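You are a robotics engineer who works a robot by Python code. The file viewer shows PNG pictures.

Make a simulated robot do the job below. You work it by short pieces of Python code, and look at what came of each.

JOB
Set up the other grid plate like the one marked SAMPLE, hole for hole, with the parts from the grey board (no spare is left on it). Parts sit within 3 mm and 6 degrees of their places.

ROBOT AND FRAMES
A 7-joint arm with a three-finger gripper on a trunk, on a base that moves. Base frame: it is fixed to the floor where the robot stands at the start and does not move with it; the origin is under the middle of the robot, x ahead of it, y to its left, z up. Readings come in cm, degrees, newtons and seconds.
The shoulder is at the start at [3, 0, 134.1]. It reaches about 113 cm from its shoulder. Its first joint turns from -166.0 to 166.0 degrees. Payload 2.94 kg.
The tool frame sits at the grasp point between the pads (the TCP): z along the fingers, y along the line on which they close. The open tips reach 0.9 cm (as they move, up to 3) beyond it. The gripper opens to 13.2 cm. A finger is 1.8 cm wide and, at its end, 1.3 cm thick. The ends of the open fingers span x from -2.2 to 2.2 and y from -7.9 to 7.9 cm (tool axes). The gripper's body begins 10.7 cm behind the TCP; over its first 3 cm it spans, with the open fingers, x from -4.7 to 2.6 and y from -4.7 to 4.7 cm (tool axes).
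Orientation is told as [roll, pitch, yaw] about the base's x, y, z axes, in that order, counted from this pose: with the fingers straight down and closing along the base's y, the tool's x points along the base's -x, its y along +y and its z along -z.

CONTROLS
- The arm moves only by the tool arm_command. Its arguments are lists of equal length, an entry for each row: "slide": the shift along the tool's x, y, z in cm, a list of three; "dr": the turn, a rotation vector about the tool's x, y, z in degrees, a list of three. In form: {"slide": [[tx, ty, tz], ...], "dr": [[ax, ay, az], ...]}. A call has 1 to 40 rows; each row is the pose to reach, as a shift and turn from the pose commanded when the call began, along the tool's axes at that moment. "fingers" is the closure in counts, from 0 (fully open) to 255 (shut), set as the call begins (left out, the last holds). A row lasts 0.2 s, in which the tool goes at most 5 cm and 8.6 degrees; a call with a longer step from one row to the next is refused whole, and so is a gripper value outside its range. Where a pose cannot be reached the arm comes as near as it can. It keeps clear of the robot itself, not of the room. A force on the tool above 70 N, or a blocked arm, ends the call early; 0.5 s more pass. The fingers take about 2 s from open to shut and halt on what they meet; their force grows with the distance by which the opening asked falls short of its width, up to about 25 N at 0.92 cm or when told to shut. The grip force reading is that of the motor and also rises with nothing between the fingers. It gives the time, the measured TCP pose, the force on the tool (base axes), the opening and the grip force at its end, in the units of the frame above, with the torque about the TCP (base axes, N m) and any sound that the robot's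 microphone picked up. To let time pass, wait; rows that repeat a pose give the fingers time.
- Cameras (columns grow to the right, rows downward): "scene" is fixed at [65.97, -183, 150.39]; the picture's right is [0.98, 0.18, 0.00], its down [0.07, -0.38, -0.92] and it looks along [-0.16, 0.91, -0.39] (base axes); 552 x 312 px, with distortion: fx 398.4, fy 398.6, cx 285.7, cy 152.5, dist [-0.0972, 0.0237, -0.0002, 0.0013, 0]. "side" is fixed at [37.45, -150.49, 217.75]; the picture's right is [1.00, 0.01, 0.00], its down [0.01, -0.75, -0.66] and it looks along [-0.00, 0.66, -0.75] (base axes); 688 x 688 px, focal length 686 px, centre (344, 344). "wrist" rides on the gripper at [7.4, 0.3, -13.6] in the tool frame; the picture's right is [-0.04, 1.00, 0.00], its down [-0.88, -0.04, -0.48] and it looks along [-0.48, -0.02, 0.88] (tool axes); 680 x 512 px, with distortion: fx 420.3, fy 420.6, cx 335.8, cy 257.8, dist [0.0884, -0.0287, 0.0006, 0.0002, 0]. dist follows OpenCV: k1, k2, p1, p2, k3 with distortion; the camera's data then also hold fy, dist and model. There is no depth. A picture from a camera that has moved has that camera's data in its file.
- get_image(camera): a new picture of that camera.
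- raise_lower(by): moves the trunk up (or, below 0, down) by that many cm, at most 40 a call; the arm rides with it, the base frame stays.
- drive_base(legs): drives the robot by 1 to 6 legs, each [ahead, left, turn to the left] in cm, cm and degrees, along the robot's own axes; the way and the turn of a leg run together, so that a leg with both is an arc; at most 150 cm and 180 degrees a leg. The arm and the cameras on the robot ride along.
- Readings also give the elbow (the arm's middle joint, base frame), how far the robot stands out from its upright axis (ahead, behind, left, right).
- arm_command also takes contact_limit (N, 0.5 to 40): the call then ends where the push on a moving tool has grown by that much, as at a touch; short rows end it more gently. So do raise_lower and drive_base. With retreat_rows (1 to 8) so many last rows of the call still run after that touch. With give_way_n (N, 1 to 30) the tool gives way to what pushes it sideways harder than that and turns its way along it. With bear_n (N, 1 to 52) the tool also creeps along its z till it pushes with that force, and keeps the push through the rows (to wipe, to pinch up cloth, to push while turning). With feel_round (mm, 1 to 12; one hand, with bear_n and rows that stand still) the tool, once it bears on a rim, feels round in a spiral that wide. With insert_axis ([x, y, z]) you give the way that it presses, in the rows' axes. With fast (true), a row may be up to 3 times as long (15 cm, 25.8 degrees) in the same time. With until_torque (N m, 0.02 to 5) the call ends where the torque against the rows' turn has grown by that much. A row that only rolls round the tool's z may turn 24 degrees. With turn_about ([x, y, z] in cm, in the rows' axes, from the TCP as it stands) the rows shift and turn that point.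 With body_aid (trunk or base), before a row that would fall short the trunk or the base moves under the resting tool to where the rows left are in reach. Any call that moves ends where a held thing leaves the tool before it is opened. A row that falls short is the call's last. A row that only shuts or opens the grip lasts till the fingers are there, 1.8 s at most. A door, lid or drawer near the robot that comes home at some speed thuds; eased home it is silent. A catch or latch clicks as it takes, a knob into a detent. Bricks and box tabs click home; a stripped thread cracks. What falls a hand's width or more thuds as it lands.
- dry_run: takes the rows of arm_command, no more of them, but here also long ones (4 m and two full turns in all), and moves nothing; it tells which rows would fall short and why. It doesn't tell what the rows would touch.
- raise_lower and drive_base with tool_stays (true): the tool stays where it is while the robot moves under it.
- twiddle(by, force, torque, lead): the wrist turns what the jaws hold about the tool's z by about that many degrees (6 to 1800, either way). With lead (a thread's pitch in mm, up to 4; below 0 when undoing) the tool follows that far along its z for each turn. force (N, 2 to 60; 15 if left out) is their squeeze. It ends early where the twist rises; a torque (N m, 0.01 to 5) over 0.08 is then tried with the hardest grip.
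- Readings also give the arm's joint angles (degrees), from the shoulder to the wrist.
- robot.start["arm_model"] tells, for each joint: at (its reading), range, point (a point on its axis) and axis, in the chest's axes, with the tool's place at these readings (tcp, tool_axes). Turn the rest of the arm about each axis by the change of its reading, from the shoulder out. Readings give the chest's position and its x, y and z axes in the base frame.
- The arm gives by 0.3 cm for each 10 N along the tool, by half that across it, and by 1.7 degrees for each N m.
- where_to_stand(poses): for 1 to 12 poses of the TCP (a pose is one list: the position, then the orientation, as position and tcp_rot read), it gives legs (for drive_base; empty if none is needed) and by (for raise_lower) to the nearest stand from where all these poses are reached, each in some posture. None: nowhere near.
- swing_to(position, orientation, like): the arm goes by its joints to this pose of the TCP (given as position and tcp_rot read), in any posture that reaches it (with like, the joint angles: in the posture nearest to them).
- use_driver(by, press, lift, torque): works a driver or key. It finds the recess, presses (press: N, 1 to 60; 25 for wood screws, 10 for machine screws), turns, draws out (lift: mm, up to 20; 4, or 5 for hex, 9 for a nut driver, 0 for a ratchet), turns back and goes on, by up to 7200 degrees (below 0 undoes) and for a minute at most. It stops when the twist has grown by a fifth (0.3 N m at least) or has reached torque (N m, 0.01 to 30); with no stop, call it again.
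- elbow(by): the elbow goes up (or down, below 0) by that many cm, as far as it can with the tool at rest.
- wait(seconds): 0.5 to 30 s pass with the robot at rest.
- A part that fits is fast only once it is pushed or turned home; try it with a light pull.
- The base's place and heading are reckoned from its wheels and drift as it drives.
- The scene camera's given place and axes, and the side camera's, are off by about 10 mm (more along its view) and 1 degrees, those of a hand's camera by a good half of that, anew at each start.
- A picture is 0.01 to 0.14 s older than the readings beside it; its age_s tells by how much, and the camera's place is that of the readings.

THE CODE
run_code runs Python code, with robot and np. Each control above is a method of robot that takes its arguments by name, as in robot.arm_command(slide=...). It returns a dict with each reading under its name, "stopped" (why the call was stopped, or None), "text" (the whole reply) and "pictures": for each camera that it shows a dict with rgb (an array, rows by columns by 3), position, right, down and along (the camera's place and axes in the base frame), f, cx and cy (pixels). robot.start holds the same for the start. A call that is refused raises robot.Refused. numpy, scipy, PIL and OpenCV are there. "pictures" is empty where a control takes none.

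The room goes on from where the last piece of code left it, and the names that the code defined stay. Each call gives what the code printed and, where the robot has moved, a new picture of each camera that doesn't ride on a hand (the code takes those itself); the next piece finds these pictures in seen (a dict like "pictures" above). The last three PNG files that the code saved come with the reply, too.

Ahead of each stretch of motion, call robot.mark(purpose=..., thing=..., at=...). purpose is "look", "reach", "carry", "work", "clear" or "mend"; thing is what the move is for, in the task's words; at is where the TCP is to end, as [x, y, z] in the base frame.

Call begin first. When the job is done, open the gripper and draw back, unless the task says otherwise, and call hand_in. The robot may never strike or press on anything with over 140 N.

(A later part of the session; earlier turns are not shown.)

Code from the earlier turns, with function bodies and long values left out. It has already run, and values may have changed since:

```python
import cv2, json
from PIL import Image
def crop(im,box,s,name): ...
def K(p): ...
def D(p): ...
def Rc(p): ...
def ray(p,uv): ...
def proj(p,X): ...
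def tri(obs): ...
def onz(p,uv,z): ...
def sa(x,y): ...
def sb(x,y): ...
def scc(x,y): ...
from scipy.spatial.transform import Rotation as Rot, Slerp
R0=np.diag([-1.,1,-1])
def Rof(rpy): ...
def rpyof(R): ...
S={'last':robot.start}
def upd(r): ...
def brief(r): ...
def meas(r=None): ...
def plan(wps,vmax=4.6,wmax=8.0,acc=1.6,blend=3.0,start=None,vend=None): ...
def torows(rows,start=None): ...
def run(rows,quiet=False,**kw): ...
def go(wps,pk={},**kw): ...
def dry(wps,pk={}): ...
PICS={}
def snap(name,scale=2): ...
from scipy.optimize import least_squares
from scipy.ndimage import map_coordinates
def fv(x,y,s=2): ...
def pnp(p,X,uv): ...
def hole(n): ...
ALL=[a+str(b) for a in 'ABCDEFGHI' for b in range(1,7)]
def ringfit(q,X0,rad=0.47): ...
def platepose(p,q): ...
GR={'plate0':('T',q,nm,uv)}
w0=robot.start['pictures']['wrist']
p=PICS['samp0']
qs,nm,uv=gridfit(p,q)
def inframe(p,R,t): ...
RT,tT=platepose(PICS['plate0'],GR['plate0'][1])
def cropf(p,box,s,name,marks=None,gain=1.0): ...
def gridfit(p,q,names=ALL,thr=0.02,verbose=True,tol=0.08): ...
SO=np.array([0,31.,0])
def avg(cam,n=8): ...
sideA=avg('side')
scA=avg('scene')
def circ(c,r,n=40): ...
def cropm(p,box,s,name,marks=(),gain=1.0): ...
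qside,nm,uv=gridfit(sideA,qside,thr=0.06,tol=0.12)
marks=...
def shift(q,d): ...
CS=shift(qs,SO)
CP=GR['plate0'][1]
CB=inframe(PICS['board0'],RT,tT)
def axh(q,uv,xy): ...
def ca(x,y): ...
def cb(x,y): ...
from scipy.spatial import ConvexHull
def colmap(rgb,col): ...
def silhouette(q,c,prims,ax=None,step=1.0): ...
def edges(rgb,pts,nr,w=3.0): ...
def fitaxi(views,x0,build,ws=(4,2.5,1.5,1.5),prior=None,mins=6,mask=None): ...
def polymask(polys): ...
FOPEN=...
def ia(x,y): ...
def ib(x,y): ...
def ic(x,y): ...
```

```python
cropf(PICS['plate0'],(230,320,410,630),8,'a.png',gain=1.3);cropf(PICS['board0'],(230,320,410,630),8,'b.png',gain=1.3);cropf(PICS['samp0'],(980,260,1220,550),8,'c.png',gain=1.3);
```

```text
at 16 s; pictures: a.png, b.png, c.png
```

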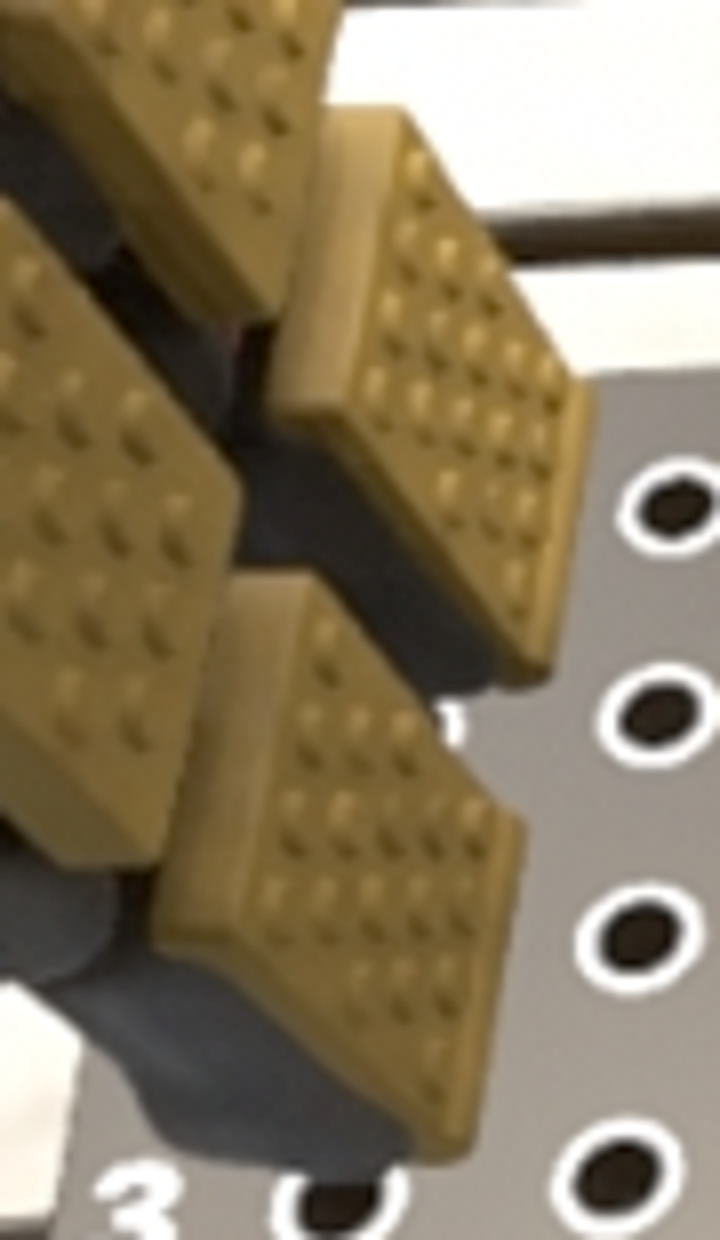

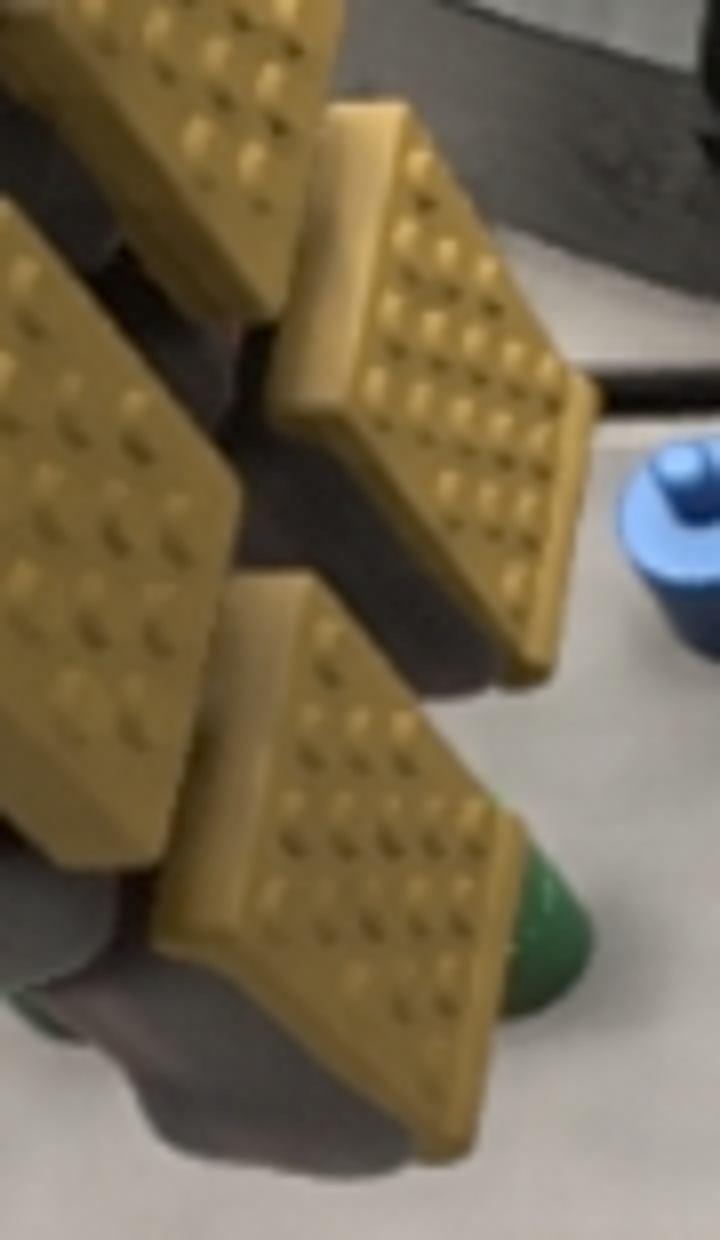

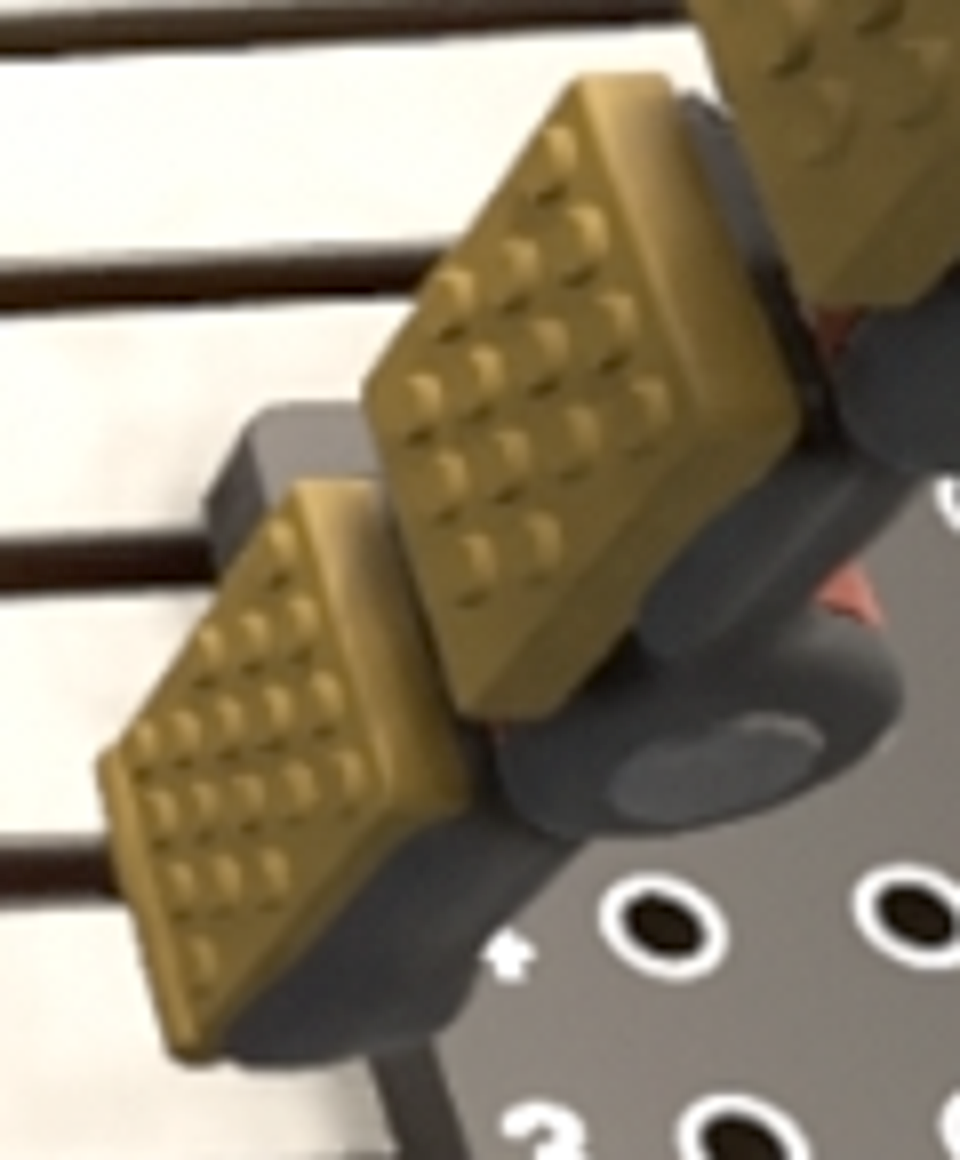

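```python
def fa(x,y): return fv(230+(x+.5)/4-.5,320+(y+.5)/4-.5)
def fc(x,y): return fv(980+(x+.5)/4-.5,260+(y+.5)/4-.5)
# nominal mount: mean over the pictures
Ms=[PICS[k]['tcp'][1].T@Rc(PICS[k]) for k in PICS]+[meas(robot.start)[1].T@Rc(w0)]
MR0=Rot.from_matrix(Ms).mean().as_matrix(); Mt0=np.array([7.39,0.33,-13.64])
print(MR0.T.round(4).tolist(),[ (PICS[k]['tcp'][1].T@(PICS[k]['position']-PICS[k]['tcp'][0])) for k in PICS])
def tcpof(p):
    R=Rc(p)@MR0.T; return p['position']-R@Mt0,R
# rotation correction so that the plate is level and its yaw agrees with the arm's travel
RT0=Rot.from_euler('z',-14.08,degrees=True).as_matrix()
dRs=[Rc(PICS[k]).T@RT0@Rc(c) for k,c in (('plate0',CP),('samp0',CS))]
print([np.degrees(Rot.from_matrix(d).as_rotvec()) for d in dRs])
MR=MR0@Rot.from_matrix(dRs).mean().as_matrix()
def toolcam(p,t=None,R=None):
    q=dict(p); q['position']=np.array(Mt if t is None else t); q['right'],q['down'],q['along']=(MR if R is None else R).T; return q
obs={'farTopFar':fa(404,108),'farTopNear':fa(335,412),'farTipFar':fa(598,378),'farTipNear':fa(551,680),
'nearTopFar':fa(314,573),'nearTopNear':fa(232,942),'nearTipFar':fa(527,820),'nearTipNear':fa(470,1158),
'sTopFar':fc(294,482),'sTopNear':fc(393,812),'sTipFar':fc(97,762),'sTipNear':fc(172,1056)}
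def fmodel(x):
    t=x[:3]; xs,wt,wp,zt,yt,zp,yp=x[3:]
    M={}
    for nm,xc,sg in (('far',-xs,1),('near',xs,1),('s',0,-1)):
        M[nm+'TopFar']=[xc-wt,sg*yt,zt];M[nm+'TopNear']=[xc+wt,sg*yt,zt];M[nm+'TipFar']=[xc-wp,sg*yp,zp];M[nm+'TipNear']=[xc+wp,sg*yp,zp]
    return t,M
def fres(x):
    t,M=fmodel(x); q=toolcam(p,t)
    return np.r_[np.concatenate([proj(q,M[k])[0]-obs[k] for k in obs]),(t-Mt0)/0.4*0.5,(x[8]-0.85)/0.1*0.5,(x[9]-6.55)/0.08*.5,(x[7]-6.65)/0.1*.5,(x[3]-1.3)/0.04*.5]
s=least_squares(fres,[*Mt0,1.3,.9,.9,-1.7,6.6,.9,6.6]); print(s.x,s.fun)
Mt=s.x[:3].copy()
```

```text
[[-0.0423, 0.9991, -0.0002], [-0.8782, -0.0373, -0.4768], [-0.4763, -0.0199, 0.879]] [array([  7.4 ,   0.44, -13.63]), array([  7.38,   0.17, -13.71]), array([  7.5 ,   0.33, -13.58])]
[array([-0.26, -0.12, -0.32]), array([-0.13, -0.09, -0.24])]
[  8.35   0.46 -13.97   1.29   0.87   0.88  -1.43   6.63   0.87   6.49] [-0.09  0.59 -0.93 -0.39  0.14 -0.97  0.17  0.38  0.54 -0.28 -0.05 -0.12  0.12  0.15  0.19  0.18 -0.23 -0.19 -0.29  0.3   0.55  0.76  0.03 -0.42  1.2   0.16
 -0.41  0.1  -0.35 -0.09 -0.18]
at 16 s; pictures: none, as the robot has not moved
```

```python
def wcam(p):
    P,R=tcpof(p); q=dict(p); q['position']=P+R@Mt; q['right'],q['down'],q['along']=(R@MR).T; return q
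for k,c in (('plate0',CP),('samp0',CS)):
    R,t=platepose(wcam(PICS[k]),c); print(k,t,Rot.from_matrix(R).as_euler('xyz',degrees=True), wcam(PICS[k])['position']-RT0@c['position'])
RT=RT0; tT=np.mean([wcam(PICS[k])['position']-RT0@c['position'] for k,c in (('plate0',CP),('samp0',CS))],0); print(tT)
def T2B(X): return np.array(X,float)@RT.T+tT
def B2T(X): return (np.array(X,float)-tT)@RT
def tcam(p): return inframe(wcam(p),RT,tT)
CB=tcam(PICS['board0']); CB['fmask']=FOPEN
# joint refinement of the side camera
P,R=tcpof(PICS['samp0'])
tips=[B2T(P+R@np.array(a)) for a in ([-.9,-6.6,.9],[.9,-6.6,.9],[.9,-7.9,.9],[-.9,-7.9,.9],[-.9,-6.6,.9])]
tips2=[B2T(P+R@np.array(a)) for a in ([-2.2,6.6,.9],[2.2,6.6,.9],[2.2,7.9,.9],[-2.2,7.9,.9],[-2.2,6.6,.9])]
cropm(sideA,(390,200,450,290),10,'a.png',[proj(qside,tips),proj(qside,tips2)],1.3)
for n,ob in {'g2':[(CP,ic(945,369)),(qside,sb(613,257))],'g3':[(CB,ia(297,633)),(qside,sb(592,352))],'g4':[(CB,ia(709,612)),(qside,sb(570,450))],
 'r1':[(CB,ib(359,140)),(qside,sb(638,733))],'r3':[(CB,ib(1141,101)),(qside,sb(590,973))],
 'b3':[(CB,ia(122,266)),(qside,sb(716,325))],'b1':[(CP,ic(322,105)),(qside,sb(753,141))],
 'nest':[(CP,ic(497,861)),(CB,fv(138,684))],'nest2':[(CP,ic(654,848)),(CB,fv(190,680))]}.items(): print(n,*tri(ob))
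for nm,h,x0,bld in [('blue','D1',[0.95,1.8,.3,2.9],lambda x,h:(hole(h)+SO,[(x[0],0,x[1])],None)),('yellow','E2',[0.7,1.5,.4,3.8],lambda x,h:(hole(h)+SO,[(x[0],0,x[1]),(x[2],x[1],x[3])],None))]:
    print(nm,fitaxi([CS],x0,lambda x:bld(x,h),prior=[.3]*4))
for nm,x0,pr in [('g3',[8.44,-41.2,.3,.8,2.5],lambda x:[(x[3],0,x[4])]),('g4',[8.45,-45.55,.3,.8,2.5],lambda x:[(x[3],0,x[4])]),('r1',[13.1,-56.5,.3,.8,4],lambda x:[(x[3],0,x[4])]),('r3',[13.1,-65.25,.3,.8,4],lambda x:[(x[3],0,x[4])]),
   ('b3',[13,-39,.3,.95,2],lambda x:[(x[3],0,x[4])]),('b4',[13,-43.4,.3,.95,2],lambda x:[(x[3],0,x[4])]),('y1',[13,-47.8,.3,.7,1.5,.4,3.8],lambda x:[(x[3],0,x[4]),(x[5],x[4],x[6])])]:
    print(nm,fitaxi([CB],x0,lambda x:(x[:3],pr(x),None),prior=[1,1,.001]+[1]*(len(x0)-3)))
```

```text
plate0 [ 49.74 -42.44  90.88] [  0.04   0.06 -14.1 ] [ 49.76 -42.46  90.88]
samp0 [ 49.73 -42.48  90.89] [ -0.04  -0.06 -14.06] [ 49.7  -42.46  90.87]
[ 49.73 -42.46  90.88]
g2 [  8.41 -36.67   2.66] [array([-0.4, -0.5]), array([ 0.2, -0.1])]
g3 [  8.4  -41.15   2.89] [array([-0.6, -0.3]), array([ 0.2, -0.2])]
g4 [  8.4  -45.51   2.89] [array([-0.4, -0.3]), array([ 0.2, -0.2])]
r1 [ 13.07 -56.46   4.17] [array([-0.5, -0.4]), array([ 0.2, -0.2])]
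r3 [ 13.05 -65.24   4.16] [array([-0.5, -0.4]), array([ 0.3, -0.2])]
b3 [ 12.94 -39.     3.3 ] [array([-0.6, -0.3]), array([ 0.1, -0.2])]
b1 [ 13.01 -30.09   3.03] [array([-0.6, -0.8]), array([ 0.3, -0.2])]
nest [  2.76 -29.52   1.67] [array([0.1, 0.7]), array([ 0. , -0.7])]
nest2 [  2.79 -31.42   1.63] [array([0.1, 0.7]), array([ 0. , -0.7])]
blue (array([0.99, 1.78, 0.3 , 2.9 ]), (52, 64, 0.22))
yellow (array([0.78, 1.49, 0.41, 3.86]), (64, 76, 0.19))
g3 (array([  8.53, -41.05,   0.3 ,   0.88,   1.66]), (68, 77, 0.07))
g4 (array([  8.51, -45.44,   0.3 ,   0.87,   1.59]), (67, 74, 0.06))
r1 (array([ 13.07, -56.43,   0.3 ,   0.87,   3.92]), (111, 116, 0.07))
r3 (array([ 13.06, -65.21,   0.3 ,   0.88,   3.9 ]), (119, 122, 0.08))
b3 (array([ 13.11, -38.87,   0.3 ,   0.96,   1.87]), (85, 91, 0.1))
b4 (array([ 13.09, -43.26,   0.3 ,   0.96,   1.94]), (88, 92, 0.1))
y1 (array([ 13.08, -47.65,   0.3 ,   0.76,   1.48,   0.41,   3.7 ]), (106, 112, 0.07))
at 16 s; pictures: a.png
```

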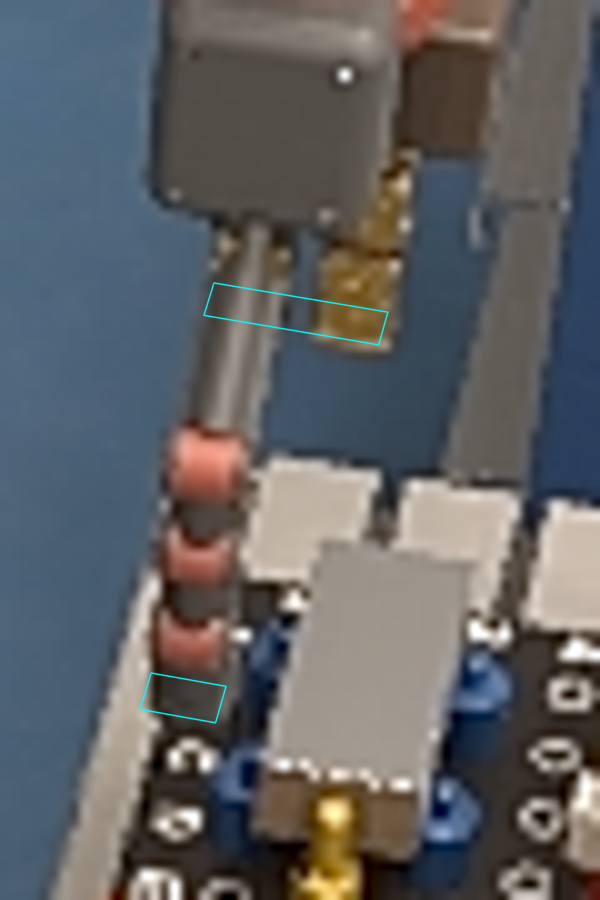

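```python
def cylm(q,c,r,zs): return [proj(q,circ(np.array(c)+[0,0,z],r)) for z in zs]
m=cylm(CB,[8.53,-41.05,.3],.88,[0,1.66,2.5])+cylm(CB,[13.11,-38.87,.3],.96,[0,1.87])+cylm(CB,[13.08,-47.65,.3],.76,[0,1.48])
cropf(CB,(370,370,700,600),8,'a.png',m)
m=cylm(CS,hole('G6')+SO,.88,[0,2.5])+cylm(CS,hole('I6')+SO,.88,[0,4,6.5])
cropf(CS,(700,170,980,450),8,'b.png',m,1.3);
```

```text
at 16 s; pictures: a.png, b.png
```

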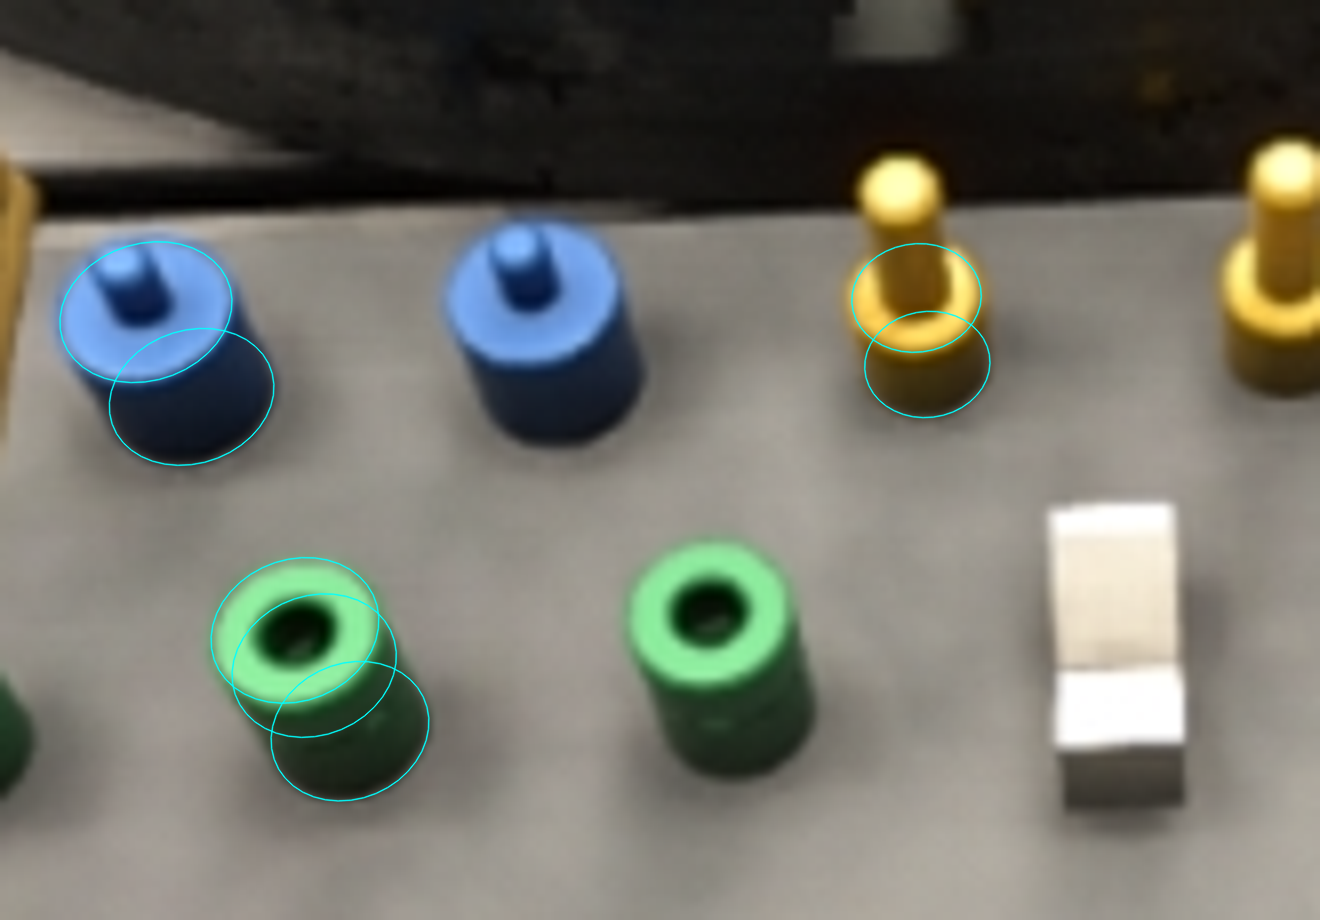

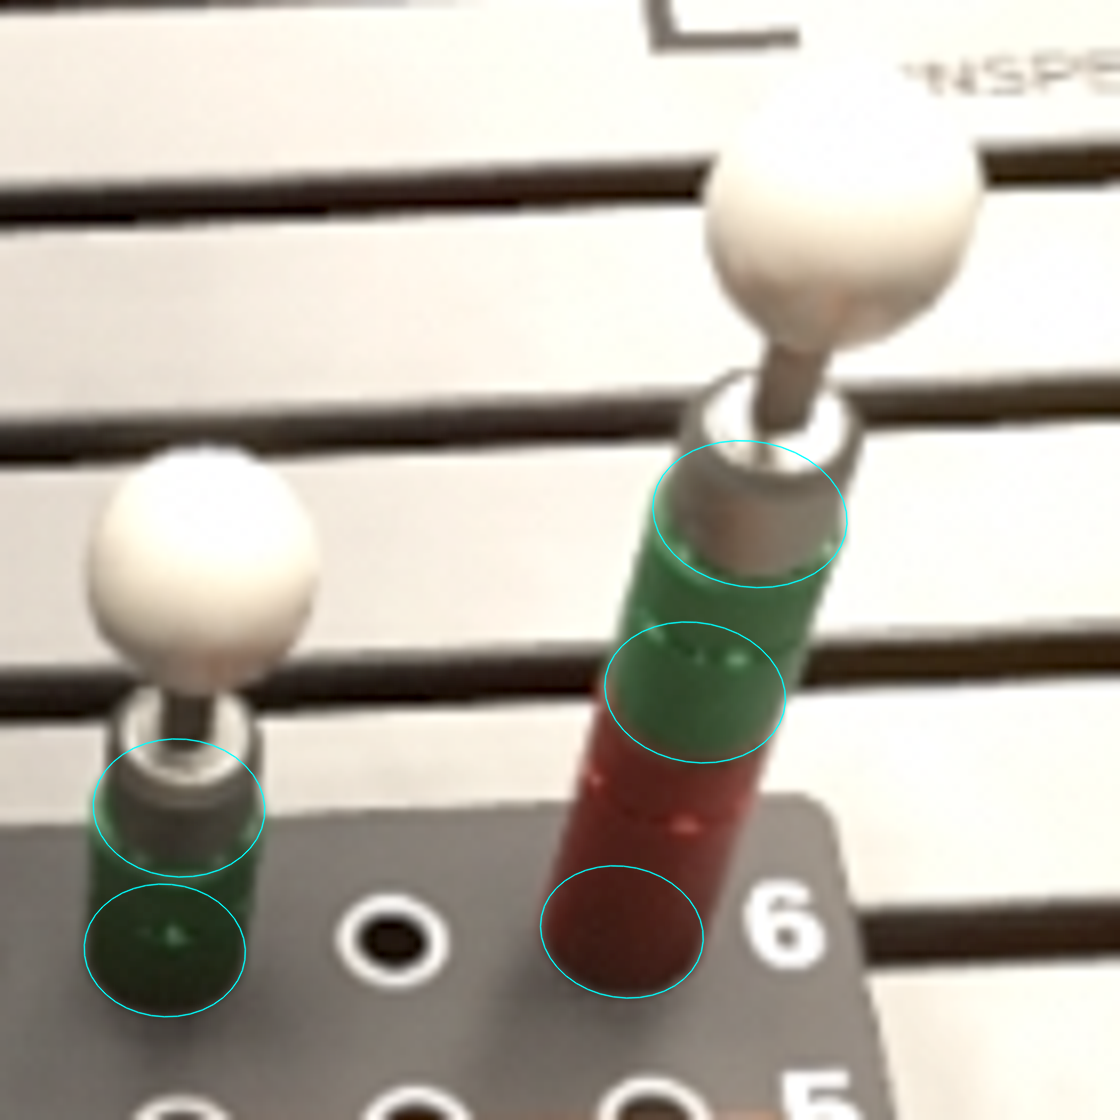

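```python
print('disc',tri([(CB,fv(582,358)),(qside,sb(770,523))]),tri([(CB,fv(745,351)),(qside,sb(758,737))]))
cropf(CB,(60,620,720,860),4,'a.png');cropf(CB,(720,500,1220,840),5,'b.png');
cropm(sideA,(295,435,400,650),6,'c.png')
```

```text
disc (array([ 16.36, -47.16,   4.02]), [array([-0.4, -0.3]), array([ 0.1, -0.2])]) (array([ 17.33, -54.94,   2.8 ]), [array([-0.4, -0.3]), array([ 0.2, -0.2])])
at 16 s; pictures: a.png, b.png, c.png
```

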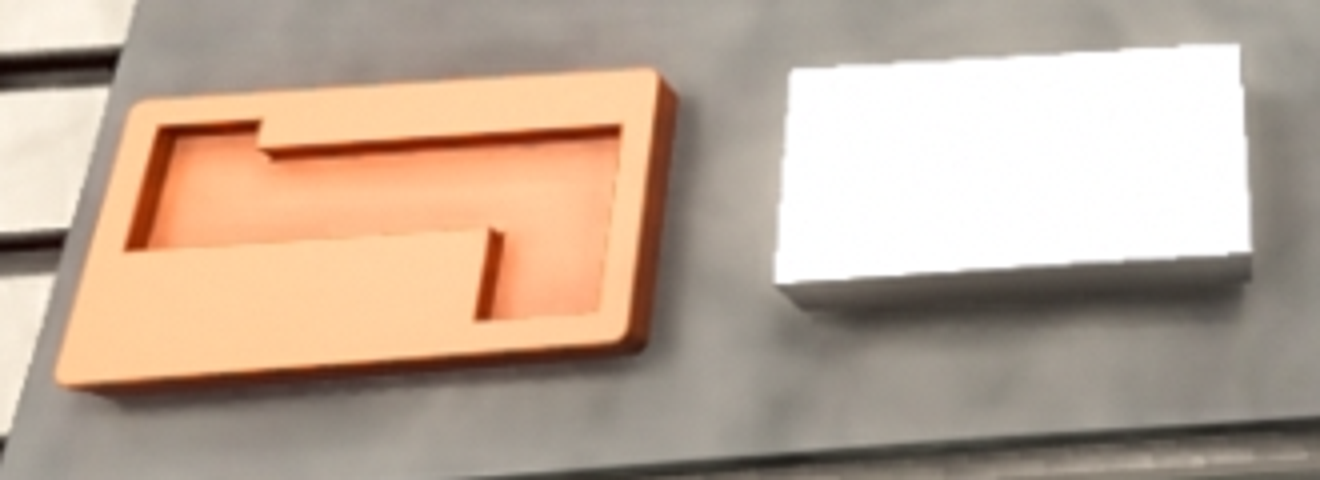

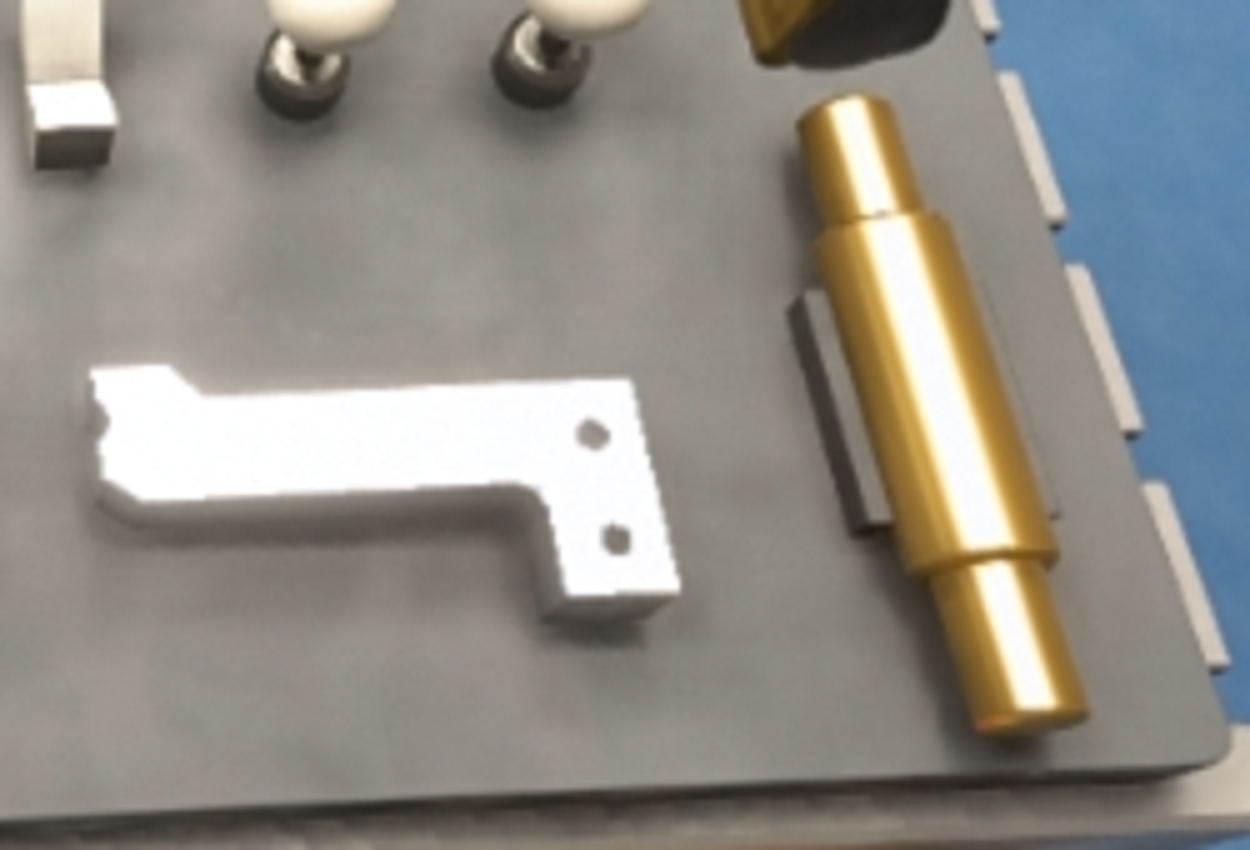

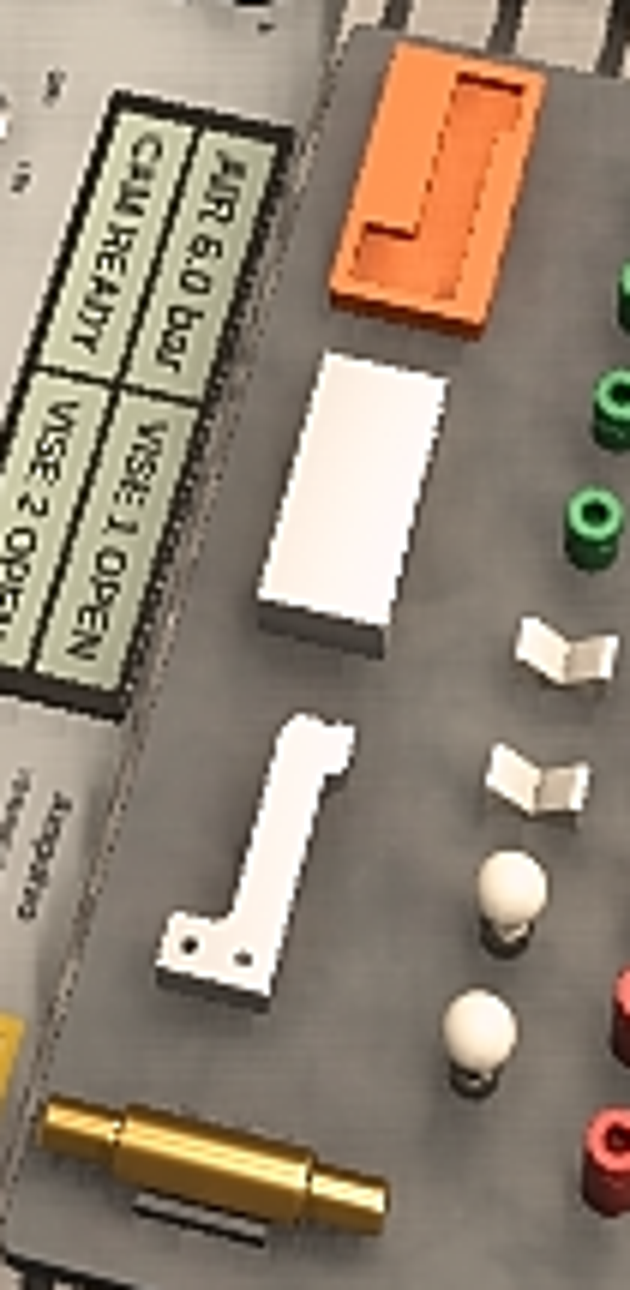

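```python
def RY(yaw=0.): return RT@Rot.from_euler('z',yaw,degrees=True).as_matrix()@R0
def W(u,v,w,yaw=0.): return (T2B([u,v,w]),RY(yaw))
def whereT(P=None):
    P,R=P or S['cmd']; return B2T(P),Rot.from_matrix(RT.T@R@R0).as_euler('xyz',degrees=True)
def look(name):
    p=snap(name); S['cmd']=tcpof(p); print('TCP in T',*whereT(),'| end-of-move reading',*whereT(meas())); return p
S['cmd']=tcpof(PICS['samp0'])
robot.mark(purpose='reach',thing='red standoff for B5',at=list(T2B([13.07,-56.43,10.5])))
r=go([W(13.07,-56.43,10.5)],fingers=190)
p=look('r1h')
```

```text
t 21.0 pos [49.07, -100.36, 101.56] rot [-0.1, -0.2, -13.8] F [-0.4, 0.4, 0.5] T [-0.01, -0.02, -0.01] open 3.34 grip 0.0 stop None
TCP in T [ 13.31 -56.37  10.61] [-0.03  0.01  0.28] | end-of-move reading [ 13.45 -56.32  10.68] [-0.1  -0.2   0.28]
at 21 s; pictures: scene, side, r1h.png
```

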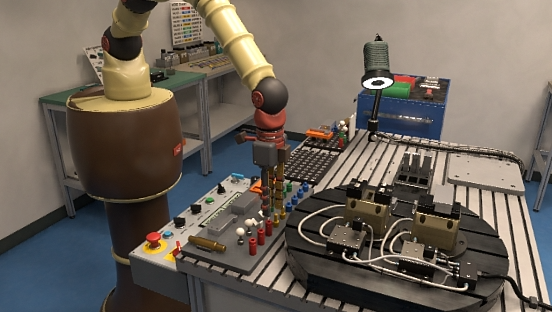

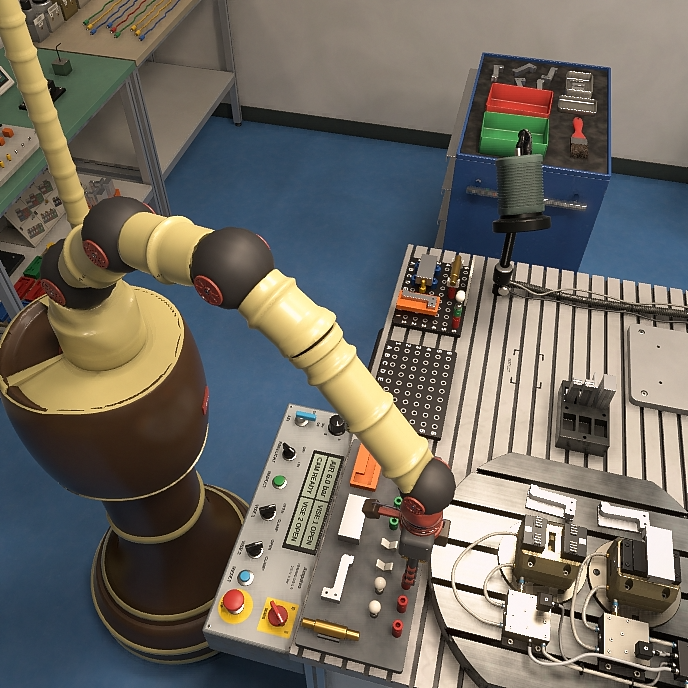

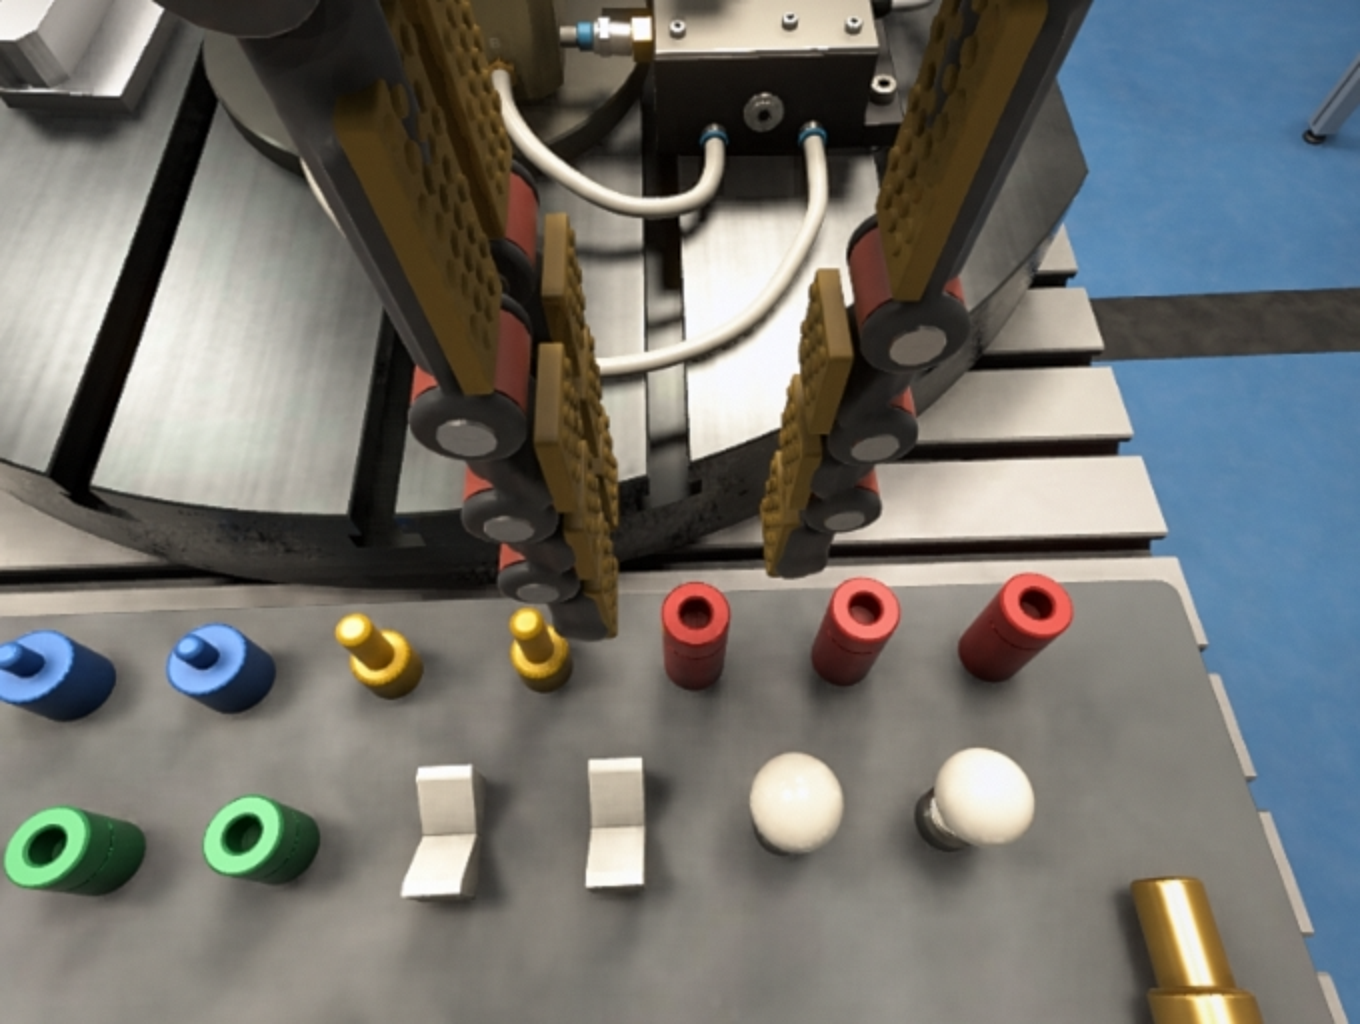

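```python
def onplane(q,uv,k,val):
    d=ray(q,uv)[0]; return q['position']+d*(val-q['position'][k])/d[k]
cropf(p,(480,440,900,700),6,'a.png',gain=1.4)
tc=toolcam(p)
print(onplane(tc,fv(617,635),0,2.17),onplane(tc,fv(767,574),0,0.88),'outer',onplane(tc,fv(552,632),0,2.17),onplane(tc,fv(828,566),0,0.88))
print('knuckles',[onplane(tc,fv(*a),0,2.25) for a in [(498,585),(462,515),(410,420)]],[onplane(tc,fv(*a),0,0.95) for a in [(880,508),(918,425),(970,325)]])
C1=tcam(p)
PR={'green':[(.9,0,2.5)],'red':[(.9,0,4.)],'blue':[(1.,0,2.)],'yellow':[(.8,0,1.5),(.4,1.5,3.8)],'ball':[('s',1.,3.55)]}
for nm,col,x0 in [('g3','green',[8.5,-41.05]),('g4','green',[8.5,-45.45]),('r1','red',[13.07,-56.43]),('r2','red',[13.07,-60.83]),('r3','red',[13.07,-65.23]),('b3','blue',[13.1,-38.85]),('b4','blue',[13.1,-43.25]),('y1','yellow',[13.1,-47.65]),('ball1','ball',[8.5,-58.65]),('ball2','ball',[8.5,-63.05])]:
    def bld(x): return (x[:3],[(a[0]+x[3],a[1],a[2]) if a[0]!='s' else ('s',a[1]+x[3],a[2]) for a in PR[col]],None)
    print(nm,fitaxi([CB,C1],x0+[.2,0],bld,ws=(3,2,1.5,1.5)),fitaxi([C1],x0+[.2,0],bld,ws=(3,2,1.5,1.5),prior=[1,1,.001,1])[0],fitaxi([CB],x0+[.2,0],bld,ws=(2,2,1.5,1.5),prior=[1,1,.001,1])[0])
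```

```text
[2.17 1.63 2.86] [ 0.88 -1.65  2.89] outer [2.17 2.94 2.53] [ 0.88 -2.93  2.57]
knuckles [array([ 2.25,  3.53, -0.14]), array([ 2.25,  3.56, -2.77]), array([ 2.25,  3.62, -5.27])] [array([ 0.95, -3.49, -0.13]), array([ 0.95, -3.52, -2.87]), array([ 0.95, -3.63, -5.2 ])]
g3 (array([  8.45, -41.09,   0.37,  -0.06]), (127, 143, 0.19)) [  8.4  -41.17   0.2   -0.05] [  8.53 -41.04   0.2   -0.06]
g4 (array([  8.44, -45.47,  -0.01,  -0.03]), (108, 155, 0.21)) [  8.4  -45.56   0.2   -0.04] [  8.52 -45.44   0.2   -0.05]
r1 (array([ 13.31, -56.5 ,  -0.11,  -0.02]), (154, 175, 0.11)) [ 12.98 -56.52   0.2   -0.01] [ 13.11 -56.44   0.2   -0.04]
r2 (array([ 12.89, -60.79,   0.52,  -0.07]), (169, 219, 0.24)) [ 13.   -60.88   0.2   -0.05] [ 13.11 -60.84   0.2   -0.03]
r3 (array([ 12.72, -64.99,   0.84,  -0.04]), (208, 242, 0.1)) [ 12.99 -65.3    0.2   -0.02] [ 13.09 -65.23   0.2   -0.03]
b3 (array([ 13.01, -38.92,   0.15,  -0.04]), (103, 154, 0.32)) [ 12.98 -38.92   0.2   -0.01] [ 13.14 -38.87   0.2   -0.07]
b4 (array([ 13.07, -43.27,   0.29,  -0.05]), (115, 129, 0.15)) [ 12.96 -43.38   0.2   -0.08] [ 13.14 -43.25   0.2   -0.05]
y1 (array([ 12.97, -47.66,   0.45,  -0.05]), (139, 168, 0.17)) [ 12.96 -47.72   0.2   -0.04] [ 13.14 -47.64   0.2   -0.03]
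ball1 (array([  8.37, -58.61,   0.49,   0.02]), (79, 132, 0.52)) [  8.38 -58.7    0.2    0.08] [  8.5  -58.62   0.2    0.07]
ball2 (array([  8.37, -63.02,   0.43,   0.05]), (100, 159, 0.25)) [  8.42 -63.1    0.2    0.06] [  8.54 -63.03   0.2    0.05]
at 21 s; pictures: a.png
```

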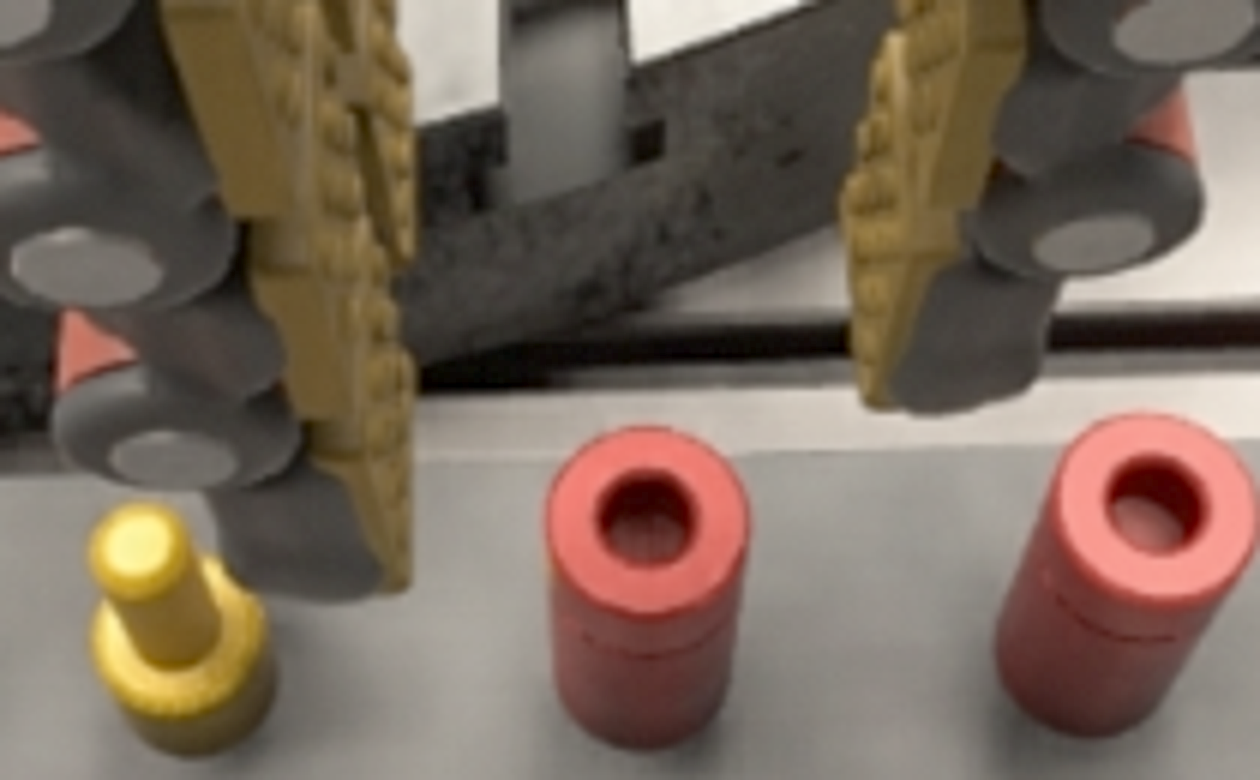

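```python
BZ=0.2; TIP=2.95
def cnt(o): return int(round(255*(1-o/13.2)))
def FT(r=None):
    r=r or S['last']; return np.array(r['contact_force'])@RT,np.array(r['ft_torque'])@RT
FINE=dict(vmax=2.5,acc=1.0,blend=1.5)
def hold(n=1,**kw): return run([S['cmd']]*n,**kw)
g=np.array([12.99,-56.51,BZ+1.5+TIP])
robot.mark(purpose='reach',thing='red standoff for B5',at=list(T2B(g)))
r=go([W(g[0],g[1],8.2),W(*g)],pk=FINE,fingers=cnt(2.8))
pa=snap('r1a')
r=hold(1,fingers=255); print(r['text'])
pb=snap('r1g'); print(*whereT(tcpof(pa)),*whereT(tcpof(pb)),FT())
```

```text
t 22.3 pos [48.71, -100.62, 95.71] rot [0.0, 0.1, -14.3] F [-0.3, -0.4, 0.4] T [-0.02, 0.01, 0.04] open 2.79 grip 0.1 stop None
t 23.5 pos [48.68, -100.59, 95.66] rot [0.1, 0.2, -14.3] F [1.4, 0.4, 0.1] T [0.03, -0.01, 0.01] open 1.75 grip 24.7 stop None
time: 23.5
position: [48.68, -100.59, 95.66]
tcp_rot: [0.1, 0.2, -14.3]
contact_force: [1.4, 0.4, 0.1]
mean force: [0.11, -0.06, 0.06]
ft_torque: [0.03, -0.01, 0.01]
opening: 1.75
grip_force: 24.7
joint angles: [32.8, 50.4, 22.1, 65.8, 0.1, 41.4, -19.5]
elbow: [22.64, -83.32, 151.12]
joints allow a turn about the tool's z of: [190.0, -150.0]
trunk travel left (down, up): [-40.5, 13.5]
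robot x, y, heading: [-13.31, -61.05, -0.8]
stands out: [69.4, 27.0, 27.0, 44.7]
chest position: [-12.77, -61.52, 134.05]
chest axes: [[0.9999, -0.0149, -0.0057], [0.0149, 0.9999, 0.0024], [0.0056, -0.0024, 1.0]]
[ 13.05 -56.55   4.74] [ 0.04  0.15 -0.36] [ 13.02 -56.53   4.69] [ 0.07  0.17 -0.36] (array([1.26, 0.73, 0.1 ]), array([ 0.03, -0.  ,  0.01]))
at 24 s; pictures: scene, side, r1a.png, r1g.png
```

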